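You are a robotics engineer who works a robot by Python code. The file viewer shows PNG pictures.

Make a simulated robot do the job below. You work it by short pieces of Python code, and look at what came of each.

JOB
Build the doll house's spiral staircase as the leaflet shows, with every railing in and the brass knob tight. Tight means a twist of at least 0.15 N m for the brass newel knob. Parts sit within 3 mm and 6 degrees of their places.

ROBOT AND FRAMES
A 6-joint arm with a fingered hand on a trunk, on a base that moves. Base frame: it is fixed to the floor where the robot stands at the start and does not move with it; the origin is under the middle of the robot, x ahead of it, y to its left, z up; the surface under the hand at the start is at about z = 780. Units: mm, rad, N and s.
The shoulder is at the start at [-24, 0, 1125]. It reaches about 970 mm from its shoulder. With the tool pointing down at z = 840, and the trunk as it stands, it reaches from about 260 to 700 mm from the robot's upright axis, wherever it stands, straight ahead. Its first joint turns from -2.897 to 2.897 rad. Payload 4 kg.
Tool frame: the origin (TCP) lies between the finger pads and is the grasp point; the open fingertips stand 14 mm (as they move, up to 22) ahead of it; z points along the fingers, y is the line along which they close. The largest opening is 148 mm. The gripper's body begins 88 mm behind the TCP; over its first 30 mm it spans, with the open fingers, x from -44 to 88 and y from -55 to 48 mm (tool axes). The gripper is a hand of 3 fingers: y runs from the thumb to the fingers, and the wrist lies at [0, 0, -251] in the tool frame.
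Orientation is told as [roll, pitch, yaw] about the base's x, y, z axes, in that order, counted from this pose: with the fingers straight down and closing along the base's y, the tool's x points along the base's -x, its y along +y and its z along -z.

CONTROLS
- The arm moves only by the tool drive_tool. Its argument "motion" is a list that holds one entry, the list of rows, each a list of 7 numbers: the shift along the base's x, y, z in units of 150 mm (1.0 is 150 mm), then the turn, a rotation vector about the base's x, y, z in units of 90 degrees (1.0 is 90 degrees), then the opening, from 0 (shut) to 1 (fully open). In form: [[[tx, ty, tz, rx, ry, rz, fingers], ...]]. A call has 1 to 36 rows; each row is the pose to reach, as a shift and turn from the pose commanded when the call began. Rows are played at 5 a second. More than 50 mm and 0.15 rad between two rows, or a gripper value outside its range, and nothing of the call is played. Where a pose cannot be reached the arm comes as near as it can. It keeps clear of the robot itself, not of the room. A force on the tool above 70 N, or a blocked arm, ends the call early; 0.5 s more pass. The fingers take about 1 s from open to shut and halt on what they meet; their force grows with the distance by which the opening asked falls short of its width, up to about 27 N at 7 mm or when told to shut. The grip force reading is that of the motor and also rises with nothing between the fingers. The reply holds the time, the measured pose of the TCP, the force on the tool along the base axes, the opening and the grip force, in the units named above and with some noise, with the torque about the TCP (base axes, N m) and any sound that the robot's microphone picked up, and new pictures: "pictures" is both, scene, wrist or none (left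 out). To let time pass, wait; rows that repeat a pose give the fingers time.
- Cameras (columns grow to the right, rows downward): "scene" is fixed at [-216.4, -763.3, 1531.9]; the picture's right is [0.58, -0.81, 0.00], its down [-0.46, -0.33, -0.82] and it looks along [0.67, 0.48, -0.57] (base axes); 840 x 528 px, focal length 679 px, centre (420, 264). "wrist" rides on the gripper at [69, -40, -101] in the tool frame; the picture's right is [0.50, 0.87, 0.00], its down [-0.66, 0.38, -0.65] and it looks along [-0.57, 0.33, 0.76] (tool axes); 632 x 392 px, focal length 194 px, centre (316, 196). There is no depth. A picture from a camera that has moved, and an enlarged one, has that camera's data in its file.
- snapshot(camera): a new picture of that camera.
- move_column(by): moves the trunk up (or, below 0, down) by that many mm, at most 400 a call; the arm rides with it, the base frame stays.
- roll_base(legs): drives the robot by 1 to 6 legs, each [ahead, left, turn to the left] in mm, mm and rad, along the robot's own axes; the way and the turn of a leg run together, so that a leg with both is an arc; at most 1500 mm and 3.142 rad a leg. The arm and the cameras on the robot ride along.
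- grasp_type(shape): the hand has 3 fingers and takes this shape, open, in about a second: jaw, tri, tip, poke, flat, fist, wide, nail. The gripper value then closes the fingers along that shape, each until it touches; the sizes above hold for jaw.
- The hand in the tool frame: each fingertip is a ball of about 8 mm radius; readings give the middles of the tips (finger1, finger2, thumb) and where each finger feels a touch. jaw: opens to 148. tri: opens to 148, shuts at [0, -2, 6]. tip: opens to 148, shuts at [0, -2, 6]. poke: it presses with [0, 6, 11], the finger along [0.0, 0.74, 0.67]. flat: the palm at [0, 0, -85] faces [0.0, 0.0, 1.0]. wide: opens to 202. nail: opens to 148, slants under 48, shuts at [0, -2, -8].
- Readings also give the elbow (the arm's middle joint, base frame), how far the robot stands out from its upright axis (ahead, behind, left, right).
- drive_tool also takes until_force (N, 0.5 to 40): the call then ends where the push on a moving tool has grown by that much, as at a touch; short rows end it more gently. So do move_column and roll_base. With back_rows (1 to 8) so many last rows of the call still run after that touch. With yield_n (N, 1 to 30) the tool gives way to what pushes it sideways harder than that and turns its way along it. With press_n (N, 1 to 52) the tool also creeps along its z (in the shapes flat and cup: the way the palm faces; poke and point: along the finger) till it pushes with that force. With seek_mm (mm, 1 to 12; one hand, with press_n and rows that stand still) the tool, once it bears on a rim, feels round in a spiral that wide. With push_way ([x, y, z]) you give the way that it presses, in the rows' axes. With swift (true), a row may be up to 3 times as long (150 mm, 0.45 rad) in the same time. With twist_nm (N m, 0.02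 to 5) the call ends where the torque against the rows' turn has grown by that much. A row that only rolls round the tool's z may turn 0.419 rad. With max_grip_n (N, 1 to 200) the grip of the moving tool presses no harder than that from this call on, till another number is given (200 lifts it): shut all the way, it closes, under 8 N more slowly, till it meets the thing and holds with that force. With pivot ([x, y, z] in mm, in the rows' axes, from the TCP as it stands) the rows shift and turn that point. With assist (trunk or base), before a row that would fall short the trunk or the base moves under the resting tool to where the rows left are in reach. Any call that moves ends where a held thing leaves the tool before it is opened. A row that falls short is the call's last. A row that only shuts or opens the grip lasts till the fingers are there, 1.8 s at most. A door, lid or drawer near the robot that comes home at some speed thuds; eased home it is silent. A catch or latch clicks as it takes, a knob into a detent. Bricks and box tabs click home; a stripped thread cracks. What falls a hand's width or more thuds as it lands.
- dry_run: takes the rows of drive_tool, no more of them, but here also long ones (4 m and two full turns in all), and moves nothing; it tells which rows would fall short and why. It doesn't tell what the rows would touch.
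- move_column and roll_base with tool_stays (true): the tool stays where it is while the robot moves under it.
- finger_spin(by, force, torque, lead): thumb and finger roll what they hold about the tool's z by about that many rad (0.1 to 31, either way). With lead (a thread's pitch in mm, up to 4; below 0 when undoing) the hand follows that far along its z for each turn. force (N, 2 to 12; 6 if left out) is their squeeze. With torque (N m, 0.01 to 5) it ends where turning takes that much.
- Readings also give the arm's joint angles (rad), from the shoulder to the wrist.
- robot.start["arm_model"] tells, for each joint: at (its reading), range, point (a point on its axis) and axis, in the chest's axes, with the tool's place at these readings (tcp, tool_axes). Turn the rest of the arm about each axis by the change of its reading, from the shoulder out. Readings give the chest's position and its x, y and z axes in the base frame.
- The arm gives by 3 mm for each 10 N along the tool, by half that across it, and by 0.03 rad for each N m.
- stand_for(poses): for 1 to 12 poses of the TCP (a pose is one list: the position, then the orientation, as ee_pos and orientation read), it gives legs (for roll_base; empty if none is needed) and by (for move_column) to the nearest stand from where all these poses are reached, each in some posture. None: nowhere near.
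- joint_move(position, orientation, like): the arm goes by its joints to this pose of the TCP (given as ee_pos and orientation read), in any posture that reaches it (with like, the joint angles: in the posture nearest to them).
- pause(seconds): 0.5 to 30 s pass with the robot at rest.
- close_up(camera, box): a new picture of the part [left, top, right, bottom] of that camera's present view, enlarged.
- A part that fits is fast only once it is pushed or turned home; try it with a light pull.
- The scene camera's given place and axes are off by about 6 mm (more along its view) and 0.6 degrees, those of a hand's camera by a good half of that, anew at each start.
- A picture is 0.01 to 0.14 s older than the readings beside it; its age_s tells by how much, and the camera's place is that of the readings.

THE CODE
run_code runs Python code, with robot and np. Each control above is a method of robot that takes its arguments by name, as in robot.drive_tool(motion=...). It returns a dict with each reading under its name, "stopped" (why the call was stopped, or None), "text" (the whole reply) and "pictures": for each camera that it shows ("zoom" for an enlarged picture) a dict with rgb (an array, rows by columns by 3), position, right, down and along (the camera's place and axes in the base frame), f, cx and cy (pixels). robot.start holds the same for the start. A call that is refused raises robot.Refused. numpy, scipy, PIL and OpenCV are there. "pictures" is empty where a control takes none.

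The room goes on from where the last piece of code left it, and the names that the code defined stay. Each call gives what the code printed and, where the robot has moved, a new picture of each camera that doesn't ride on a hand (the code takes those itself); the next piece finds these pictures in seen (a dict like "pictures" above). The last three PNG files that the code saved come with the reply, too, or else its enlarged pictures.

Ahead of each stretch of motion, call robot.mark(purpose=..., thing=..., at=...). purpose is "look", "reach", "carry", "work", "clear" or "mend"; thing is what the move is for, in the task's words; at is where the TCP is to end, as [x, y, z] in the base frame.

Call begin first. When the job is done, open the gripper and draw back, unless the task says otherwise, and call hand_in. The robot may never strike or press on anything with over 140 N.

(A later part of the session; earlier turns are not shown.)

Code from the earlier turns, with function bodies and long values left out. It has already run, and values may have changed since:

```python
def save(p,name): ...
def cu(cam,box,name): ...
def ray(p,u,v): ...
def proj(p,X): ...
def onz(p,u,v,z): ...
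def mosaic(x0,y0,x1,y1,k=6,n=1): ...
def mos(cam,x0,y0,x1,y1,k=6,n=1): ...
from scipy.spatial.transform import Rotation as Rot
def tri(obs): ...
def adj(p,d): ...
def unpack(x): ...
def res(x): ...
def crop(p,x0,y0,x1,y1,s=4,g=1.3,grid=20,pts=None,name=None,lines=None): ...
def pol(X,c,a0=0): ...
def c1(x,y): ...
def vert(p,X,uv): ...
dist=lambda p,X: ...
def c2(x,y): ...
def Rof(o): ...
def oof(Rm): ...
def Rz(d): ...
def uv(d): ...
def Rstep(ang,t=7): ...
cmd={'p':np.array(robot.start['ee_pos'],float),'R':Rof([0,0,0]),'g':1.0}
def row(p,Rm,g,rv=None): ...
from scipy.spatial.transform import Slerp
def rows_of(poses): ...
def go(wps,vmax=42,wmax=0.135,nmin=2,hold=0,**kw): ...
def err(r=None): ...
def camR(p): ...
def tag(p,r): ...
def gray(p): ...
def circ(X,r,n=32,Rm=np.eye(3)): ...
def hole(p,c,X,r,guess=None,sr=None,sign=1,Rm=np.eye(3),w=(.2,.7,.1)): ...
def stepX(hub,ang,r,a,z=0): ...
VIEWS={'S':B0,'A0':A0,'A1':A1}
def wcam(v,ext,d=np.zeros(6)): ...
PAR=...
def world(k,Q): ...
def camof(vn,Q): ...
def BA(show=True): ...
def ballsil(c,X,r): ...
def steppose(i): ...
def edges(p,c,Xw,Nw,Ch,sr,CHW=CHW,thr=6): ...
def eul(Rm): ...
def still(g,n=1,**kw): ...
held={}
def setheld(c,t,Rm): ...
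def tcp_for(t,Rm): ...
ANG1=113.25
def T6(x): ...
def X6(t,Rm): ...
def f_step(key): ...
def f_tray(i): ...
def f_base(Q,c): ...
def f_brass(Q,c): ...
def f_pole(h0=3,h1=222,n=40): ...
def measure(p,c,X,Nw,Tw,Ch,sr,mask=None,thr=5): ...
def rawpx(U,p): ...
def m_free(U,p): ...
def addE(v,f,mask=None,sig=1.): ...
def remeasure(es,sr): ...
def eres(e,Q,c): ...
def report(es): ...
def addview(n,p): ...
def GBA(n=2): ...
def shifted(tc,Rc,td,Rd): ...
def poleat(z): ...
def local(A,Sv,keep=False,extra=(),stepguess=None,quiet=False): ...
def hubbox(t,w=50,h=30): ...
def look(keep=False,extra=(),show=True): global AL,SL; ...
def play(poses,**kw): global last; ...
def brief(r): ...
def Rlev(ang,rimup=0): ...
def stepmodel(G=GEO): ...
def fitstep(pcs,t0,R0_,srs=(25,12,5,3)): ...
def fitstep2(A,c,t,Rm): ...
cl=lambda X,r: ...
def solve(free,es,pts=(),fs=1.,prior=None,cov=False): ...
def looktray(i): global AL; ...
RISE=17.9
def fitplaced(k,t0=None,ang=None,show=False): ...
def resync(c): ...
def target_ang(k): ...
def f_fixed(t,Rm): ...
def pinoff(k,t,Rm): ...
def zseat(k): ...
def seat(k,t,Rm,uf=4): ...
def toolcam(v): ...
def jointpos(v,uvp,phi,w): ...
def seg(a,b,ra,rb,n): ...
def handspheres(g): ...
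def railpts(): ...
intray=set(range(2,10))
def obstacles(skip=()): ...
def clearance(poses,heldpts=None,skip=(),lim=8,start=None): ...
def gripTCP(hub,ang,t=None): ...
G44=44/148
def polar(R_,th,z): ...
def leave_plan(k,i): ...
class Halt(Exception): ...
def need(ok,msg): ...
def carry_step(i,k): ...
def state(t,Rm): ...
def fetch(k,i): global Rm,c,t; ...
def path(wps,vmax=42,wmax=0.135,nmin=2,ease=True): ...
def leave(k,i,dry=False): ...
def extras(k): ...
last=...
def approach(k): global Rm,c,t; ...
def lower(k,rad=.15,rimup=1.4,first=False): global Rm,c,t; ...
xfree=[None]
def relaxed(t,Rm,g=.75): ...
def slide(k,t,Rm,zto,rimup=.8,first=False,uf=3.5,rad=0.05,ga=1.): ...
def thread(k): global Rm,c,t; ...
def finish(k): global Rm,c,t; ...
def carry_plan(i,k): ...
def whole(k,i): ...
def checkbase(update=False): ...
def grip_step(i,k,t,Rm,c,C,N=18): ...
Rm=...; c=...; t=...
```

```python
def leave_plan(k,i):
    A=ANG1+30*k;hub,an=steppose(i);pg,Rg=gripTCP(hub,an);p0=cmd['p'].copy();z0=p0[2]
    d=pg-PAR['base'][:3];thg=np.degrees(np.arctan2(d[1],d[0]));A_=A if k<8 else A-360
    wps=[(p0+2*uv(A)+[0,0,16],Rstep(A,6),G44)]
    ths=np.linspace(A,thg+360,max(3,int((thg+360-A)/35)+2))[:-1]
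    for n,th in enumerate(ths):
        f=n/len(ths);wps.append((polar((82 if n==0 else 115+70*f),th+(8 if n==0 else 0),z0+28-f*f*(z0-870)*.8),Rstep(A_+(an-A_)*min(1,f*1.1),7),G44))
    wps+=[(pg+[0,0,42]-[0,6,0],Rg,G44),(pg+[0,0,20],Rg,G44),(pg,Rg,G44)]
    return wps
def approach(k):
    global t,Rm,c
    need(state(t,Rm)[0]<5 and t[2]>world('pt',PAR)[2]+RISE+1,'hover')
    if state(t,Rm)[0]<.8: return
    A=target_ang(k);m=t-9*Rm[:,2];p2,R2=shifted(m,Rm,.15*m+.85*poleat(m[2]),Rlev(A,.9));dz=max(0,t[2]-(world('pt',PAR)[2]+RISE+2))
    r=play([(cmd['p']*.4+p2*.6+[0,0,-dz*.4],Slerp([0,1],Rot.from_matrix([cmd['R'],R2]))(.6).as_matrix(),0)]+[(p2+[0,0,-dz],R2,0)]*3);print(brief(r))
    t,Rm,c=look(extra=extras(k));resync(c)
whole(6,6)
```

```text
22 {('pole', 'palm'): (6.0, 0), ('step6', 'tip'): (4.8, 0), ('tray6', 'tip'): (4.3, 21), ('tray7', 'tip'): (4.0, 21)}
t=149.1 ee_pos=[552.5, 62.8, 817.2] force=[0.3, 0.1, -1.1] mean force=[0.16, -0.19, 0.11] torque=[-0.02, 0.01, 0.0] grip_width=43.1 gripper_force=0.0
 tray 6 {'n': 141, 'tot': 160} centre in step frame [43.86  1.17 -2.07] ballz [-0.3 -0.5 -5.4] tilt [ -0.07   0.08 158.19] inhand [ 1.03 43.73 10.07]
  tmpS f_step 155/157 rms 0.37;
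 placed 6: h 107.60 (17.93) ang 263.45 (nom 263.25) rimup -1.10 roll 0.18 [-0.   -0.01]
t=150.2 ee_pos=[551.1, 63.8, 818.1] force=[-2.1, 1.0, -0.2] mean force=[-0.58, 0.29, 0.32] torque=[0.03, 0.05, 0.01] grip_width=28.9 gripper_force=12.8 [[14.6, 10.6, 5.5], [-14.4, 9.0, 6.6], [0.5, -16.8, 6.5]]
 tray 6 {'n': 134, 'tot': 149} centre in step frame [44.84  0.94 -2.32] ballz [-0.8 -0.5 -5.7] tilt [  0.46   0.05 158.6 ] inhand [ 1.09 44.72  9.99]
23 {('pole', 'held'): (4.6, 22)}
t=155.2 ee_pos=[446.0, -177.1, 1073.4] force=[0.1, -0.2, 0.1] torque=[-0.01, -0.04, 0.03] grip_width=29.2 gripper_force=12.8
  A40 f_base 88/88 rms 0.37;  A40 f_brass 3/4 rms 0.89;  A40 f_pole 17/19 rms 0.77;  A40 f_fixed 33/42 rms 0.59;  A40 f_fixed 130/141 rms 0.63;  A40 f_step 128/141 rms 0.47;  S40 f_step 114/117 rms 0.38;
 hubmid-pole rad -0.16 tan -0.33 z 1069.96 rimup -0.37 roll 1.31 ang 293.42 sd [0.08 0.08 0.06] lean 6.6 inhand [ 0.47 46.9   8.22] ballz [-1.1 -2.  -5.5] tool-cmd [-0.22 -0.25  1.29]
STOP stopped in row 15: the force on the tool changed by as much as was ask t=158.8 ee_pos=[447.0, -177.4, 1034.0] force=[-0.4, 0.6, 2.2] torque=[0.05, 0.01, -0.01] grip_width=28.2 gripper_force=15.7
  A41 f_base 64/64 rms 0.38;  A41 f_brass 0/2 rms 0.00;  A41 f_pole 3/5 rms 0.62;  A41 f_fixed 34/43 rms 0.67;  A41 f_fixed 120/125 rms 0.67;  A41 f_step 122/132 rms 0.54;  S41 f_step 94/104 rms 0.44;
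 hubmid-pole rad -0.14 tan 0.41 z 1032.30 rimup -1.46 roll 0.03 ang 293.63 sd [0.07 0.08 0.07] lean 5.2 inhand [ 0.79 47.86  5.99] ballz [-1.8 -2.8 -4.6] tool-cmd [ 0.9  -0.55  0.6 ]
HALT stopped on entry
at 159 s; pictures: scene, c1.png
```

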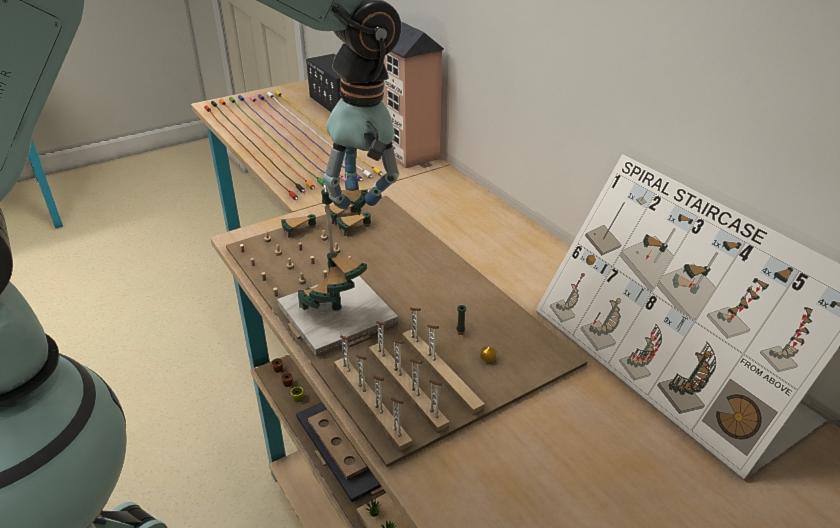

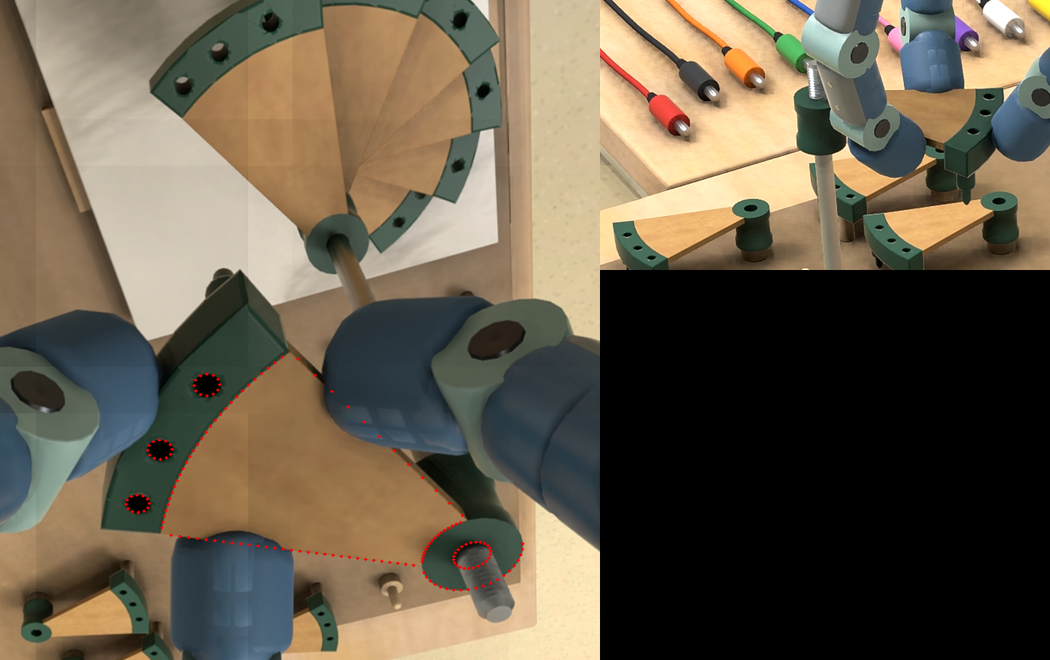

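```python
try: lower(6,rimup=.2,first=True);finish(6)
except Halt as e: print('HALT',e)
```

```text
STOP stopped in row 7: the force on the tool changed by as much as was aske t=160.6 ee_pos=[446.3, -177.6, 1031.1] force=[0.0, 0.5, -0.5] torque=[0.03, 0.01, 0.03] grip_width=28.5 gripper_force=18.4
  A42 f_base 60/60 rms 0.35;  A42 f_brass 0/2 rms 0.00;  A42 f_pole 1/3 rms 0.26;  A42 f_fixed 31/39 rms 0.54;  A42 f_fixed 114/117 rms 0.68;  A42 f_step 117/129 rms 0.52;  S42 f_step 98/102 rms 0.40;
 hubmid-pole rad 0.07 tan 0.24 z 1028.36 rimup -0.34 roll -0.08 ang 293.09 sd [0.07 0.08 0.07] lean 3.8 inhand [ 0.23 47.8   5.6 ] ballz [-2.1 -2.8 -4.5] tool-cmd [-0.2  -0.02 -0.2 ]
 pin-hole rad -0.14 tan -0.16 z 88.14
HALT stopped sliding
at 161 s; pictures: scene, c1.png
```

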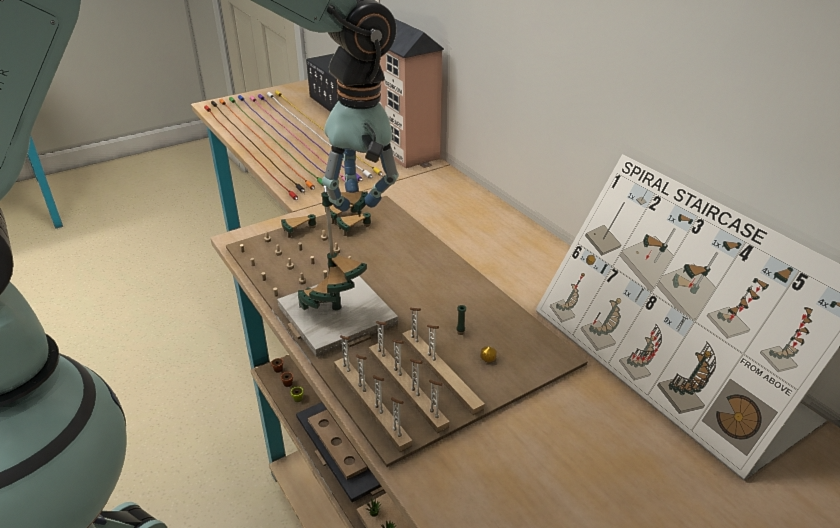

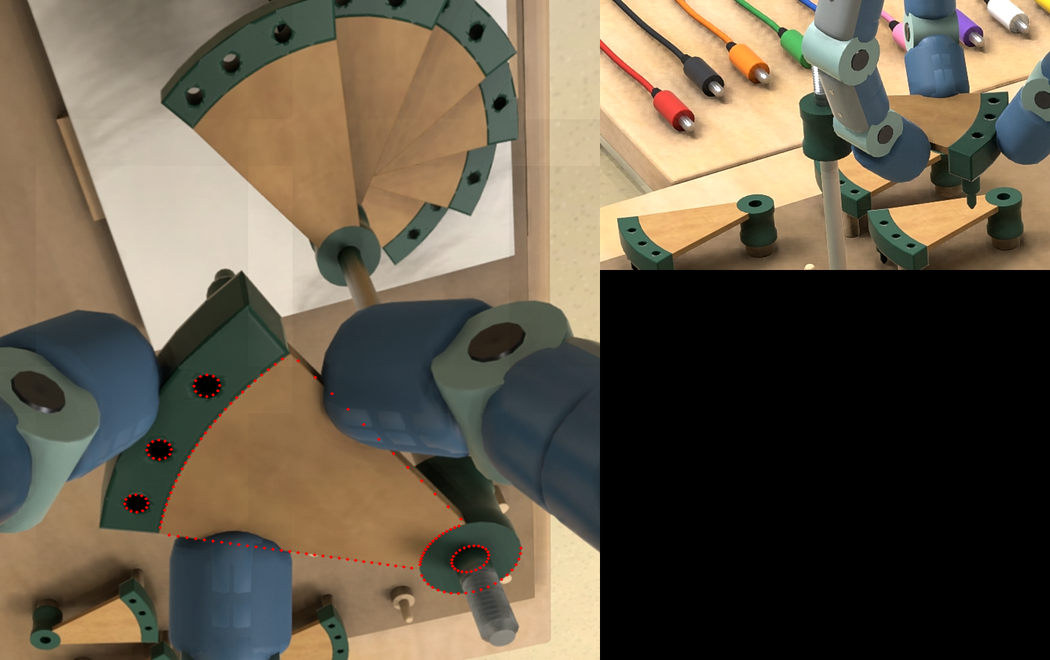

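```python
PALM=[52.2]
def slide(k,t,Rm,zto,rimup=.8,first=False,uf=3.5,rad=0.05,ga=1.):
    t,Rm=relaxed(t,Rm)
    lean=np.degrees(np.arccos(-cmd['R'][2,2]));lmin=np.degrees(np.arctan((PALM[0]-held['t'][1])/107)) if k<8 else 0;rimup=max(-.6,min(rimup,np.degrees(Rm[2,0])+lean-lmin))
    A=target_ang(k)
    m=t-9*Rm[:,2];p2,R2=shifted(m,Rm,poleat(m[2])+rad*uv(A),Rlev(A,rimup));dz=t[2]-zto
    drift=(poleat(zto)-poleat(t[2]))*[1,1,0]
    zs=([0,.3,1.5,3.5,6,9] if first else [1.5,5]);zs+=list(np.arange(zs[-1]+(4 if first else 5),dz-3,4 if first and dz<60 else 5))+[dz-1,dz]
    ps=[(p2+drift*z/dz+[0,0,-z],R2,0) for z in zs]
    if len(ps)>36: ps=ps[:6]+[ps[j] for j in np.linspace(6,len(ps)-3,28).round().astype(int)]+ps[-2:]
    r=play(ps,until_force=uf);print(brief(r));return r
try: lower(6,rimup=1.2,rad=.1);finish(6)
except Halt as e: print('HALT',e)
```

```text
STOP stopped in row 17: the force on the tool changed by as much as was ask t=164.5 ee_pos=[447.8, -177.5, 963.0] force=[0.2, -0.6, 0.2] torque=[0.02, 0.03, -0.02] grip_width=27.8 gripper_force=17.3
  A43 f_base 45/45 rms 0.38;  A43 f_brass 0/0 rms 0.00;  A43 f_pole 0/0 rms 0.00;  A43 f_fixed 31/43 rms 0.58;  A43 f_fixed 47/65 rms 0.69;  A43 f_step 116/129 rms 0.49;  S43 f_step 104/115 rms 0.48;
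 hubmid-pole rad 0.04 tan 0.32 z 960.00 rimup -0.27 roll 0.20 ang 293.65 sd [0.06 0.06 0.07] lean 2.2 inhand [ 0.43 48.04  4.25] ballz [-2.3 -3.2 -3.8] tool-cmd [ 0.5  -0.13 -0.16]
 pin-hole rad -0.15 tan 0.55 z 19.78
HALT stopped sliding
at 165 s; pictures: scene, c1.png
```

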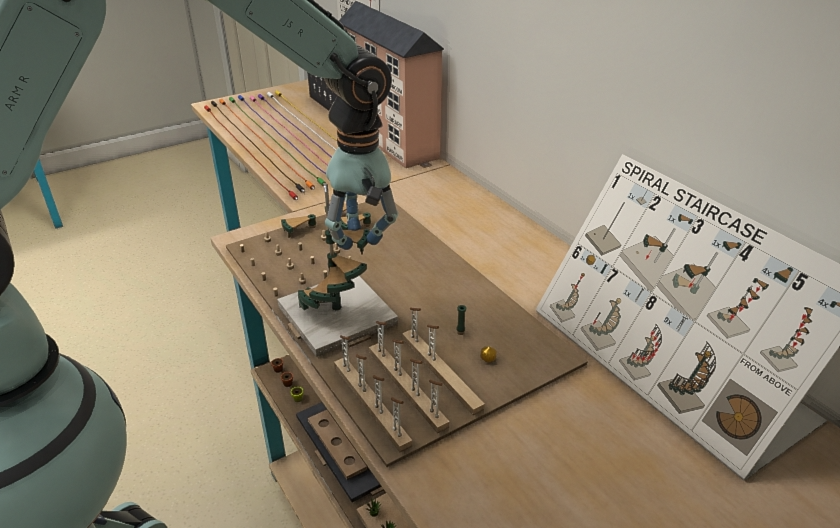

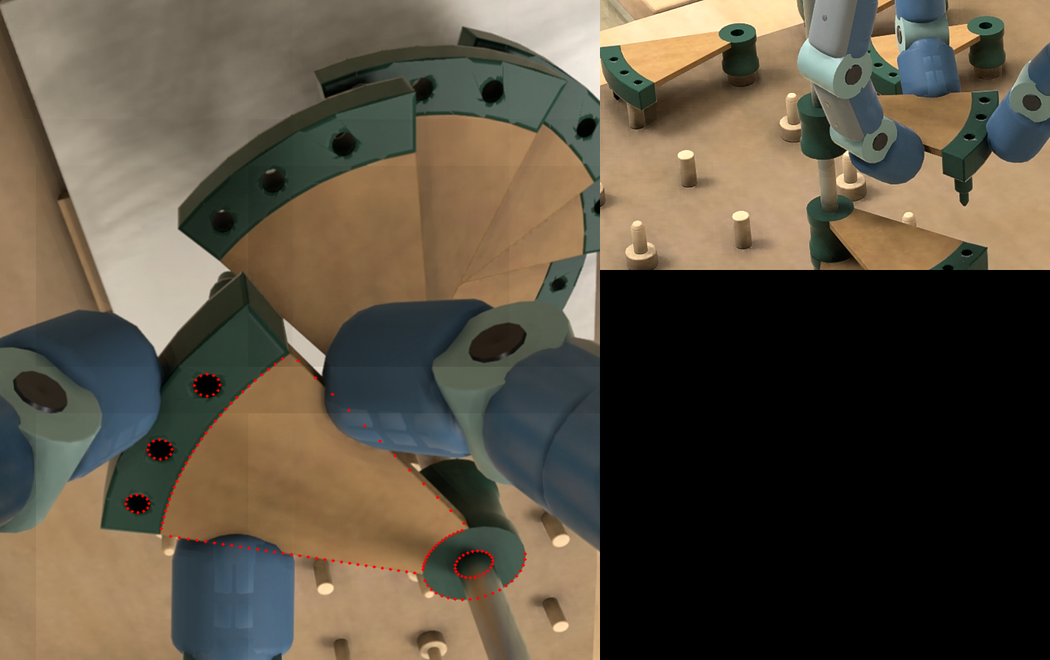

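```python
PALM[0]=51.3;xfree[0]=None
try: lower(6,rimup=.4,rad=.05,first=True);finish(6)
except Halt as e: print('HALT',e)
PALM[0]=52.5
```

```text
STOP stopped in row 6: the force on the tool changed by as much as was aske t=166.3 ee_pos=[446.6, -177.8, 959.5] force=[0.5, 0.2, -0.1] torque=[0.04, -0.01, -0.04] grip_width=28.1 gripper_force=17.9
  A44 f_base 45/45 rms 0.40;  A44 f_brass 0/0 rms 0.00;  A44 f_pole 0/0 rms 0.00;  A44 f_fixed 27/41 rms 0.45;  A44 f_fixed 43/63 rms 0.64;  A44 f_step 118/128 rms 0.51;  S44 f_step 100/109 rms 0.36;
 hubmid-pole rad 0.04 tan 0.02 z 957.88 rimup -0.76 roll 0.03 ang 292.77 sd [0.06 0.06 0.07] lean 2.3 inhand [-0.12 47.82  3.53] ballz [-2.5 -3.6 -3.7] tool-cmd [-0.47 -0.1   0.8 ]
 pin-hole rad -0.20 tan -0.70 z 17.23
HALT stopped sliding
at 166 s; pictures: scene, c1.png
```

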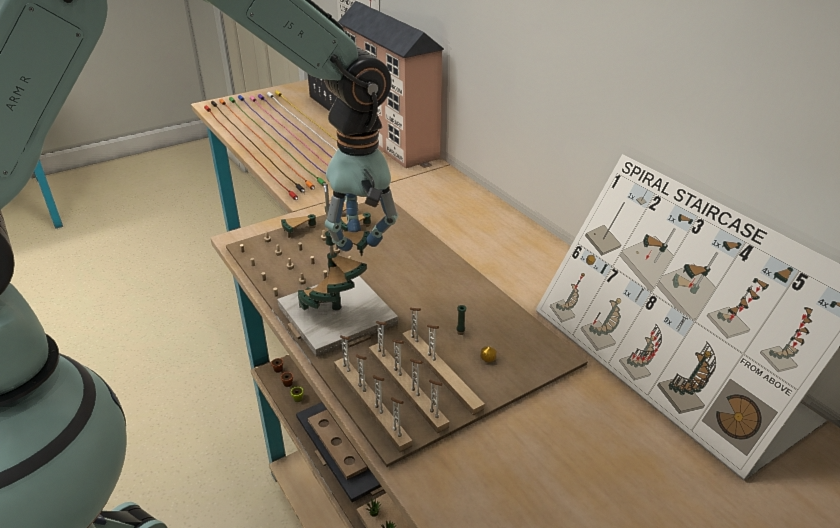

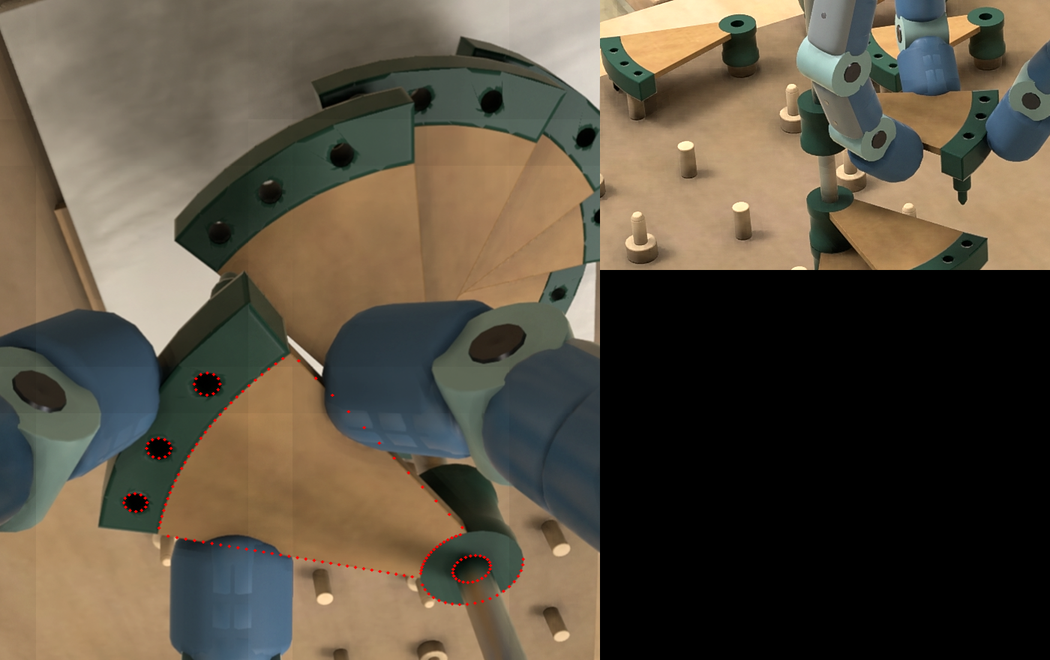

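```python
k=6;A=target_ang(k);m=t-9*Rm[:,2];p2,R2=shifted(m,Rm,m,Rz(.7)@Rm)
robot.mark(purpose='mend',thing='step 7',at=list(map(float,p2)))
r=play([(p2,R2,0),(p2,R2,0),(p2,R2,38/148),(p2,R2,38/148)]);print(r['text'])
AL=tag(mos('wrist',220,0,440,230),last);SL=mos('scene',*hubbox(t))
crop(AL,300,500,1100,1380,s=1,g=1.3,grid=0,name='c1.png');crop(SL,0,0,600,360,s=2,g=1.5,grid=0,name='c2.png');
```

```text
t: 167.9
ee_pos: [448.5, -178.1, 959.8]
orientation: [0.031, 0.024, 0.419]
force: [0.1, -0.3, -0.2]
mean force: [0.14, 0.9, 0.1]
torque: [0.02, 0.02, -0.01]
grip_width: 36.5
gripper_force: 0.1
shape: jaw
fingertips: [[24.6, 13.8, 6.6], [-22.7, 13.7, 6.8], [-0.2, -26.7, 6.2]]
joint angles: [0.374, 0.452, 0.0, 1.747, 0.068, 0.859, -2.409]
elbow: [200.7, -72.0, 1417.8]
joints allow a turn about the tool's z of: [5.411, -0.524]
trunk travel left (down, up): [-275.0, 42.0]
robot x, y, heading: [-1.5, 1.8, -0.0]
stands out: [514.0, 278.0, 355.0, 270.0]
chest position: [-53.9, -0.1, 1128.8]
chest axes: [[0.9912, 0.0, -0.1322], [0.0, 1.0, 0.0], [0.1322, 0.0, 0.9912]]
at 168 s; pictures: scene, c1.png, c2.png
```

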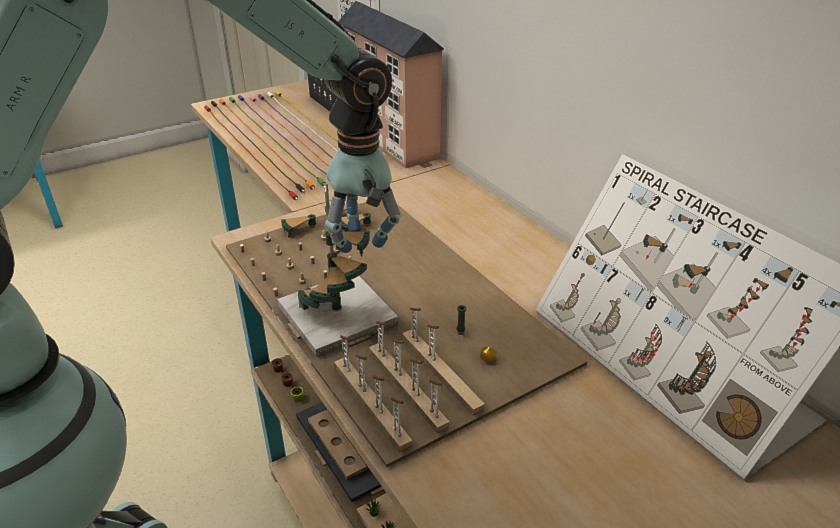

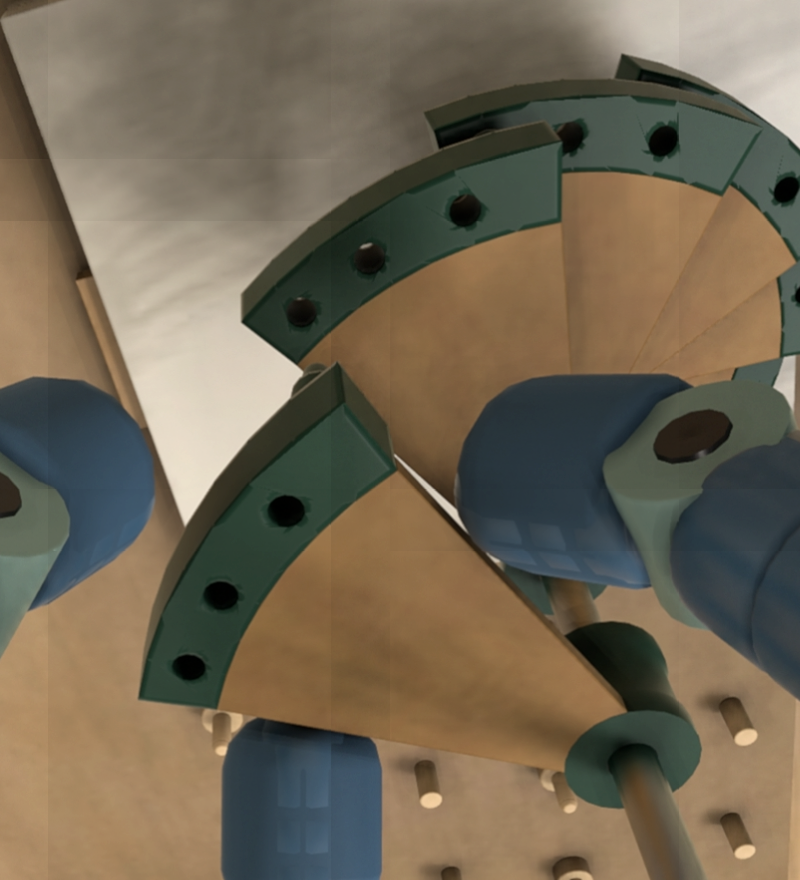

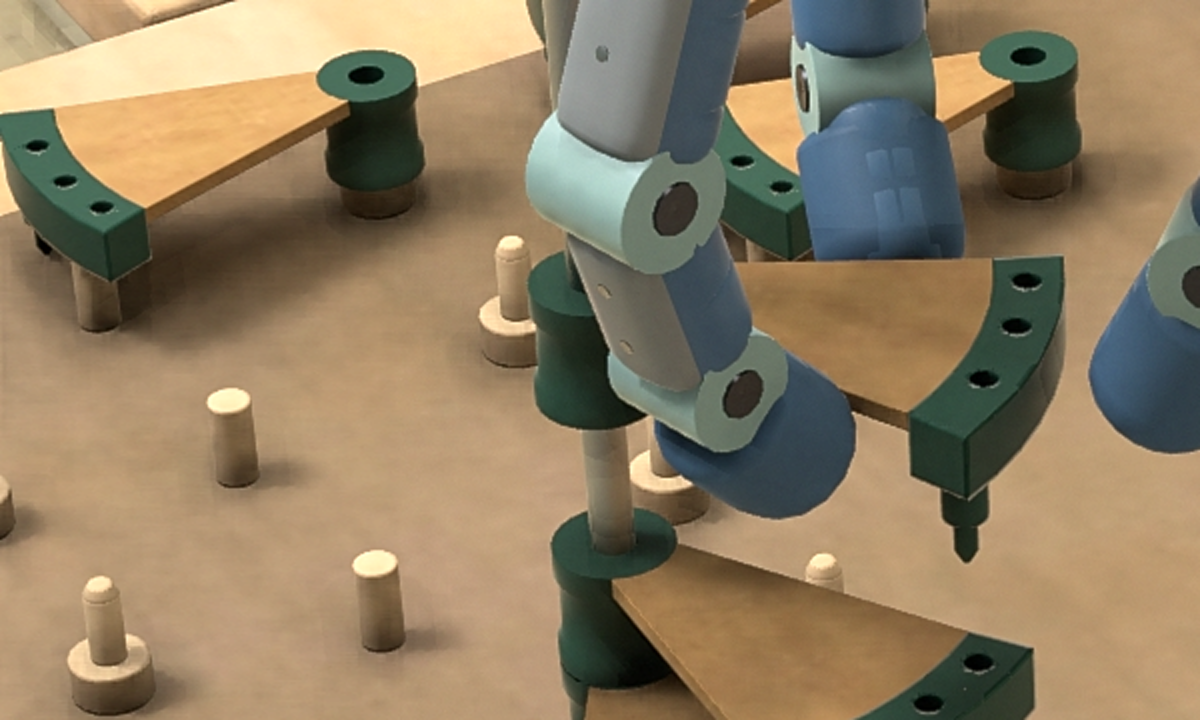

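```python
def regrip(k):
    global t,Rm,c
    t,Rm,c=look(extra=extras(k));resync(c)
    L=Rm@Rz(0).T;pl,Rl=gripTCP(np.zeros(3),0,7.5);pg=t+Rm@(pl+[.8,0,-.3]);Rg=Rm@Rl
    g=39/148;r=go([(pg,Rg,g)],nmin=3,hold=2);print(brief(r))
    t,Rm,c=look(extra=extras(k));resync(c)
try:
    regrip(6)
except Halt as e: print('HALT',e)
```

```text
A45 f_base 46/47 rms 0.38;  A45 f_brass 0/0 rms 0.00;  A45 f_pole 0/0 rms 0.00;  A45 f_fixed 29/43 rms 0.59;  A45 f_fixed 42/61 rms 0.73;  A45 f_step 129/140 rms 0.47;  S45 f_step 109/118 rms 0.35;
 hubmid-pole rad -0.01 tan 0.26 z 957.50 rimup -1.16 roll 0.20 ang 292.68 sd [0.06 0.06 0.07] lean 2.3 inhand [-0.41 48.76  3.84] ballz [-1.9 -3.2 -2.9] tool-cmd [ 0.2  -0.97 -0.07]
t=169.1 ee_pos=[446.0, -175.7, 960.3] force=[-0.1, 0.8, 0.1] mean force=[-0.28, 0.02, 0.08] torque=[-0.01, -0.01, 0.02] grip_width=36.5 gripper_force=0.1
  A46 f_base 53/54 rms 0.34;  A46 f_brass 0/0 rms 0.00;  A46 f_pole 0/0 rms 0.00;  A46 f_fixed 31/41 rms 0.47;  A46 f_fixed 49/66 rms 0.69;  A46 f_step 19/21 rms 0.50;  S46 f_step 18/23 rms 0.90;
 hubmid-pole rad -1.40 tan -2.11 z 965.92 rimup -5.22 roll 2.95 ang 294.49 sd [0.17 0.17 0.24] lean 8.7 inhand [ 2.81 46.15  1.48] ballz [-5.8 -7.5 -8.8] tool-cmd [-0.15  0.67  0.43]
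at 169 s; pictures: scene, c1.png
```

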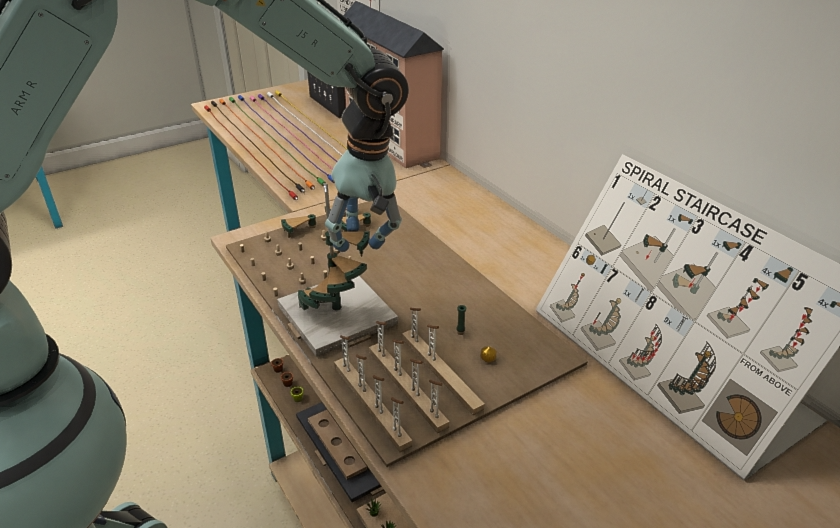

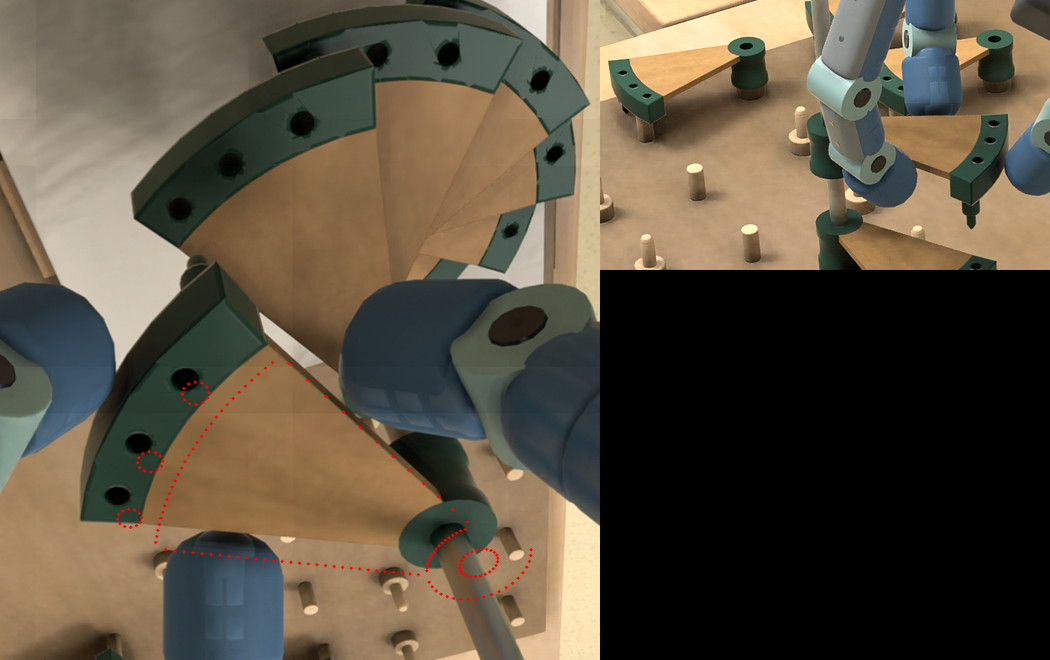

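```python
t,Rm,c=local(AL,SL,extra=extras(6),stepguess=(poleat(957.5),Rlev(292.7,-1.16)));resync(c);print(last['fingertips'])
```

```text
A47 f_base 53/54 rms 0.39;  A47 f_brass 0/0 rms 0.00;  A47 f_pole 0/0 rms 0.00;  A47 f_fixed 32/41 rms 0.51;  A47 f_fixed 50/66 rms 0.72;  A47 f_step 119/130 rms 0.44;  S47 f_step 111/114 rms 0.40;
 hubmid-pole rad -0.03 tan 0.27 z 957.47 rimup -1.12 roll 0.16 ang 292.68 sd [0.06 0.06 0.07] lean 8.7 inhand [ 0.07 44.2   9.64] ballz [-0.7 -0.6 -5.4] tool-cmd [ 0.02  0.05 -0.12]
[[24.6, 13.8, 6.6], [-22.7, 13.7, 6.8], [-0.2, -26.7, 6.2]]
at 169 s; pictures: none, as the robot has not moved
```

```python
POFF=np.array([.22,.1,0])
def poleat(z):
    p0=world('pb',PAR);p1=world('pt',PAR);return p0+(p1-p0)*(z-p0[2])/(p1[2]-p0[2])+POFF
r=still(0,1,max_grip_n=18);print(brief(r),r.get('touch'))
try:
    need(r['gripper_force']>8,'grip')
    t,Rm,c=look(extra=extras(6));resync(c);xfree[0]=None
    robot.mark(purpose='carry',thing='step 7',at=list(map(float,cmd['p']+[0,0,-22])))
    lower(6,rimup=1.2,rad=.1,first=True);finish(6)
except Halt as e: print('HALT',e)
```

```text
t=170.2 ee_pos=[444.9, -176.4, 959.4] force=[0.4, -1.8, 0.0] mean force=[0.55, -1.12, 0.07] torque=[-0.04, -0.03, -0.01] grip_width=29.6 gripper_force=17.8 [[14.0, 8.8, 5.7], [-15.0, 8.9, 6.0], [-0.3, -16.3, 6.6]]
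  A48 f_base 52/53 rms 0.42;  A48 f_brass 0/0 rms 0.00;  A48 f_pole 0/1 rms 0.00;  A48 f_fixed 30/39 rms 0.58;  A48 f_fixed 49/66 rms 0.69;  A48 f_step 113/124 rms 0.50;  S48 f_step 101/112 rms 0.46;
 hubmid-pole rad -0.08 tan -0.12 z 956.31 rimup 0.49 roll -1.10 ang 292.81 sd [0.06 0.07 0.07] lean 8.7 inhand [-0.2  45.33 10.84] ballz [-1.1  0.1 -6.2] tool-cmd [ 0.14 -1.   -0.11]
STOP stopped in row 7: the force on the tool changed by as much as was aske t=172.1 ee_pos=[445.7, -175.7, 956.2] force=[0.6, -2.9, 0.4] torque=[-0.01, -0.01, 0.01] grip_width=29.7 gripper_force=18.2
  A49 f_base 50/50 rms 0.41;  A49 f_brass 0/0 rms 0.00;  A49 f_pole 0/0 rms 0.00;  A49 f_fixed 30/39 rms 0.56;  A49 f_fixed 50/66 rms 0.70;  A49 f_step 108/124 rms 0.43;  S49 f_step 98/110 rms 0.34;
 hubmid-pole rad -0.03 tan -0.09 z 955.18 rimup -1.31 roll 0.84 ang 293.40 sd [0.06 0.07 0.07] lean 8.1 inhand [ 0.09 45.51  7.95] ballz [-2.2 -1.7 -6.1] tool-cmd [ 0.13  0.02 -0.24]
 pin-hole rad -0.52 tan 0.22 z 13.81
HALT stopped sliding
at 172 s; pictures: scene, c1.png
```

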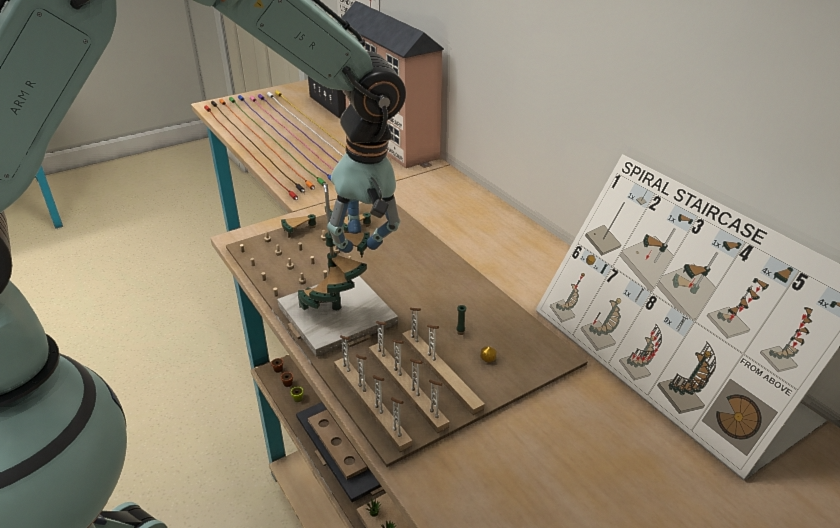

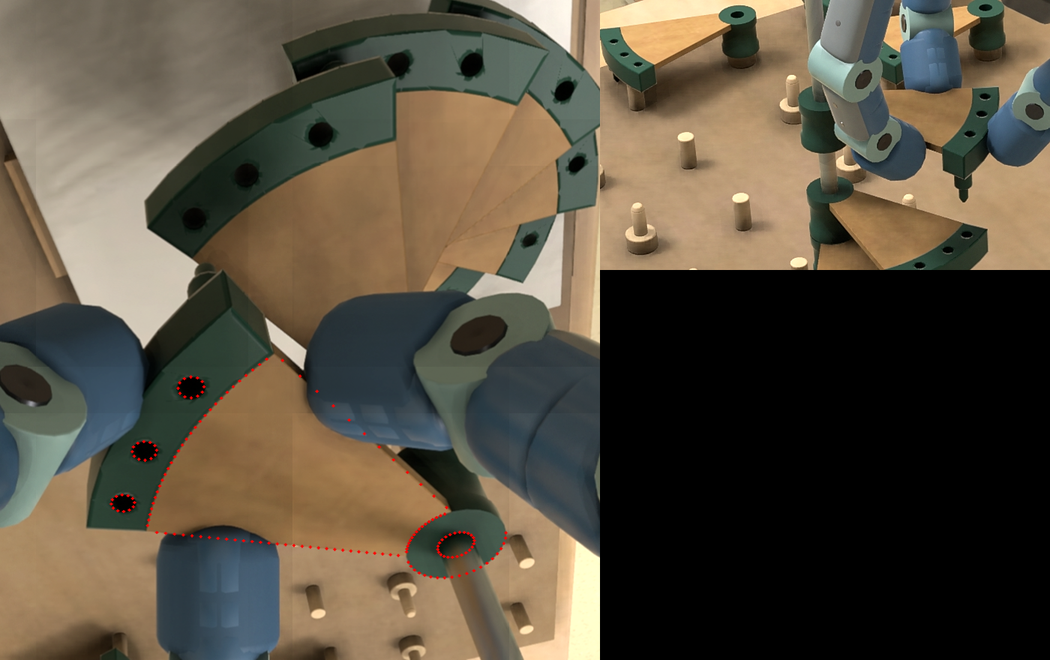

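```python
def ease(k,F,rimup,gain=.5):
    global t,Rm,c
    A=target_ang(k);m=t-9*Rm[:,2];p2,R2=shifted(m,Rm,m+gain*np.r_[F[:2],0],Rlev(A,rimup))
    r=play([(p2,R2,0)]*4);print(brief(r));t,Rm,c=look(extra=extras(k));resync(c);return r
r=ease(6,np.array([.9,-2.7]),.3)
```

```text
t=173.0 ee_pos=[447.0, -174.8, 956.9] force=[-0.8, -1.0, 0.4] mean force=[-0.46, -1.18, -0.34] torque=[0.0, 0.05, 0.0] grip_width=28.8 gripper_force=17.8
  A50 f_base 51/52 rms 0.35;  A50 f_brass 0/0 rms 0.00;  A50 f_pole 0/0 rms 0.00;  A50 f_fixed 30/39 rms 0.60;  A50 f_fixed 47/65 rms 0.60;  A50 f_step 115/125 rms 0.50;  S50 f_step 103/111 rms 0.35;
 hubmid-pole rad -0.12 tan 0.08 z 954.19 rimup 0.80 roll 0.52 ang 293.92 sd [0.06 0.07 0.07] lean 6.3 inhand [ 0.57 46.28  8.52] ballz [-1.8 -1.6 -6.1] tool-cmd [ 0.45  1.01 -0.42]
at 173 s; pictures: scene, c1.png
```

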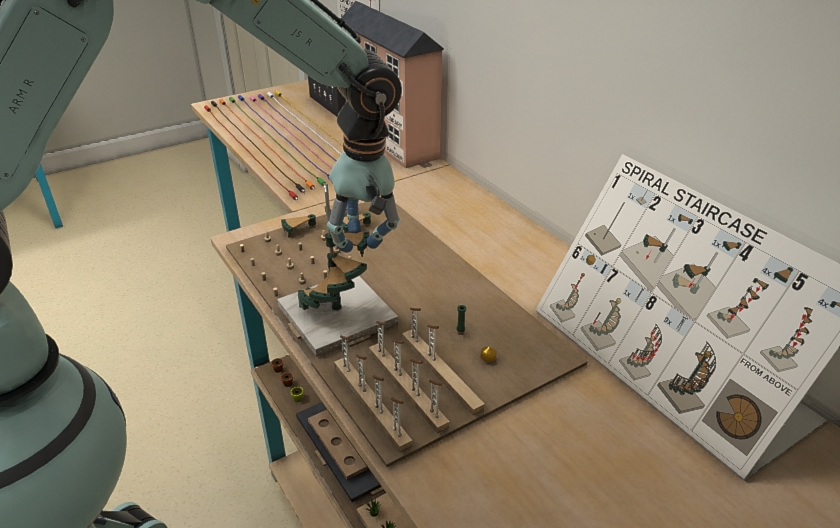

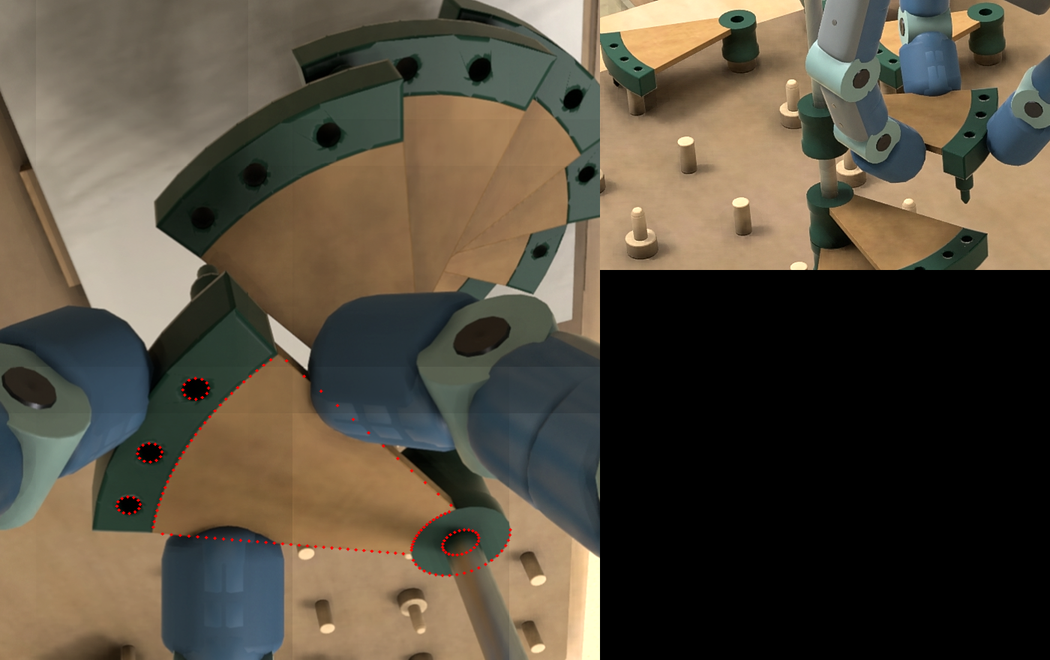

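```python
def sideforce():
    F=np.array(last.get('mean force',last['force']),float)*[1,1,0];n=np.linalg.norm(F);dead=.3 if 'mean force' in last else .7
    return F*max(0,n-dead)/max(n,1e-6)
def slide(k,t,Rm,zto,rimup=.8,first=False,uf=3.5,rad=0.05,ga=1.):
    t,Rm=relaxed(t,Rm);F=sideforce() if t[2]<world('pt',PAR)[2]+RISE-3 else np.zeros(3)
    lean=np.degrees(np.arccos(-cmd['R'][2,2]));lmin=np.degrees(np.arctan((PALM[0]-held['t'][1])/107)) if k<8 else 0;rimup=max(-.6,min(rimup,np.degrees(Rm[2,0])+lean-lmin))
    A=target_ang(k)
    m=t-9*Rm[:,2];p2,R2=shifted(m,Rm,poleat(m[2])+rad*uv(A)+.55*F,Rlev(A,rimup));dz=t[2]-zto
    drift=(poleat(zto)-poleat(t[2]))*[1,1,0]
    zs=([0,.3,1.5,3.5,6,9] if first else [1.5,5]);zs=[z for z in zs if z<dz-1.5];zs+=list(np.arange(zs[-1]+(4 if first else 5),dz-3,4 if first and dz<60 else 5))+[dz-1,dz,dz]
    ps=[(p2+drift*z/dz+[0,0,-z],R2,0) for z in zs]
    if len(ps)>36: ps=ps[:6]+[ps[j] for j in np.linspace(6,len(ps)-4,27).round().astype(int)]+ps[-3:]
    r=play(ps,until_force=uf);print(brief(r));return r
try: lower(6,rimup=1.5,rad=.1);finish(6)
except Halt as e: print('HALT',e)
```

```text
t=174.4 ee_pos=[444.7, -176.8, 945.9] force=[0.3, -0.2, 0.0] torque=[0.01, 0.03, 0.01] grip_width=28.8 gripper_force=18.0
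  A51 f_base 47/47 rms 0.36;  A51 f_brass 0/0 rms 0.00;  A51 f_pole 0/0 rms 0.00;  A51 f_fixed 30/42 rms 0.51;  A51 f_fixed 32/41 rms 0.68;  A51 f_step 115/127 rms 0.46;  S51 f_step 92/99 rms 0.40;
 hubmid-pole rad 0.05 tan 0.01 z 943.30 rimup 1.41 roll 0.00 ang 291.90 sd [0.06 0.07 0.08] lean 5.7 inhand [-0.55 46.59  8.47] ballz [-2.  -1.7 -6.2] tool-cmd [-0.9  -0.26 -0.04]
 pin-hole rad 0.32 tan -1.19 z 4.74
 pin-hole rad 0.32 tan -1.19 z 4.74
t=176.5 ee_pos=[446.0, -176.8, 935.8] force=[0.1, -0.2, 1.7] torque=[0.05, 0.03, 0.04] grip_width=29.0 gripper_force=18.1
  A52 f_base 46/47 rms 0.35;  A52 f_brass 0/0 rms 0.00;  A52 f_pole 0/0 rms 0.00;  A52 f_fixed 26/37 rms 0.61;  A52 f_fixed 21/27 rms 0.99;  A52 f_step 122/131 rms 0.51;  S52 f_step 94/103 rms 0.48;
 hubmid-pole rad 0.09 tan -0.02 z 933.98 rimup -0.92 roll 0.05 ang 293.02 sd [0.06 0.07 0.08] lean 6.8 inhand [-0.87 46.95  7.23] ballz [-2.4 -2.3 -6. ] tool-cmd [-0.07 -0.55  0.47]
 pin-hole rad -0.24 tan -0.25 z -6.82
above seat 0.06
at 177 s; pictures: scene, c1.png
```

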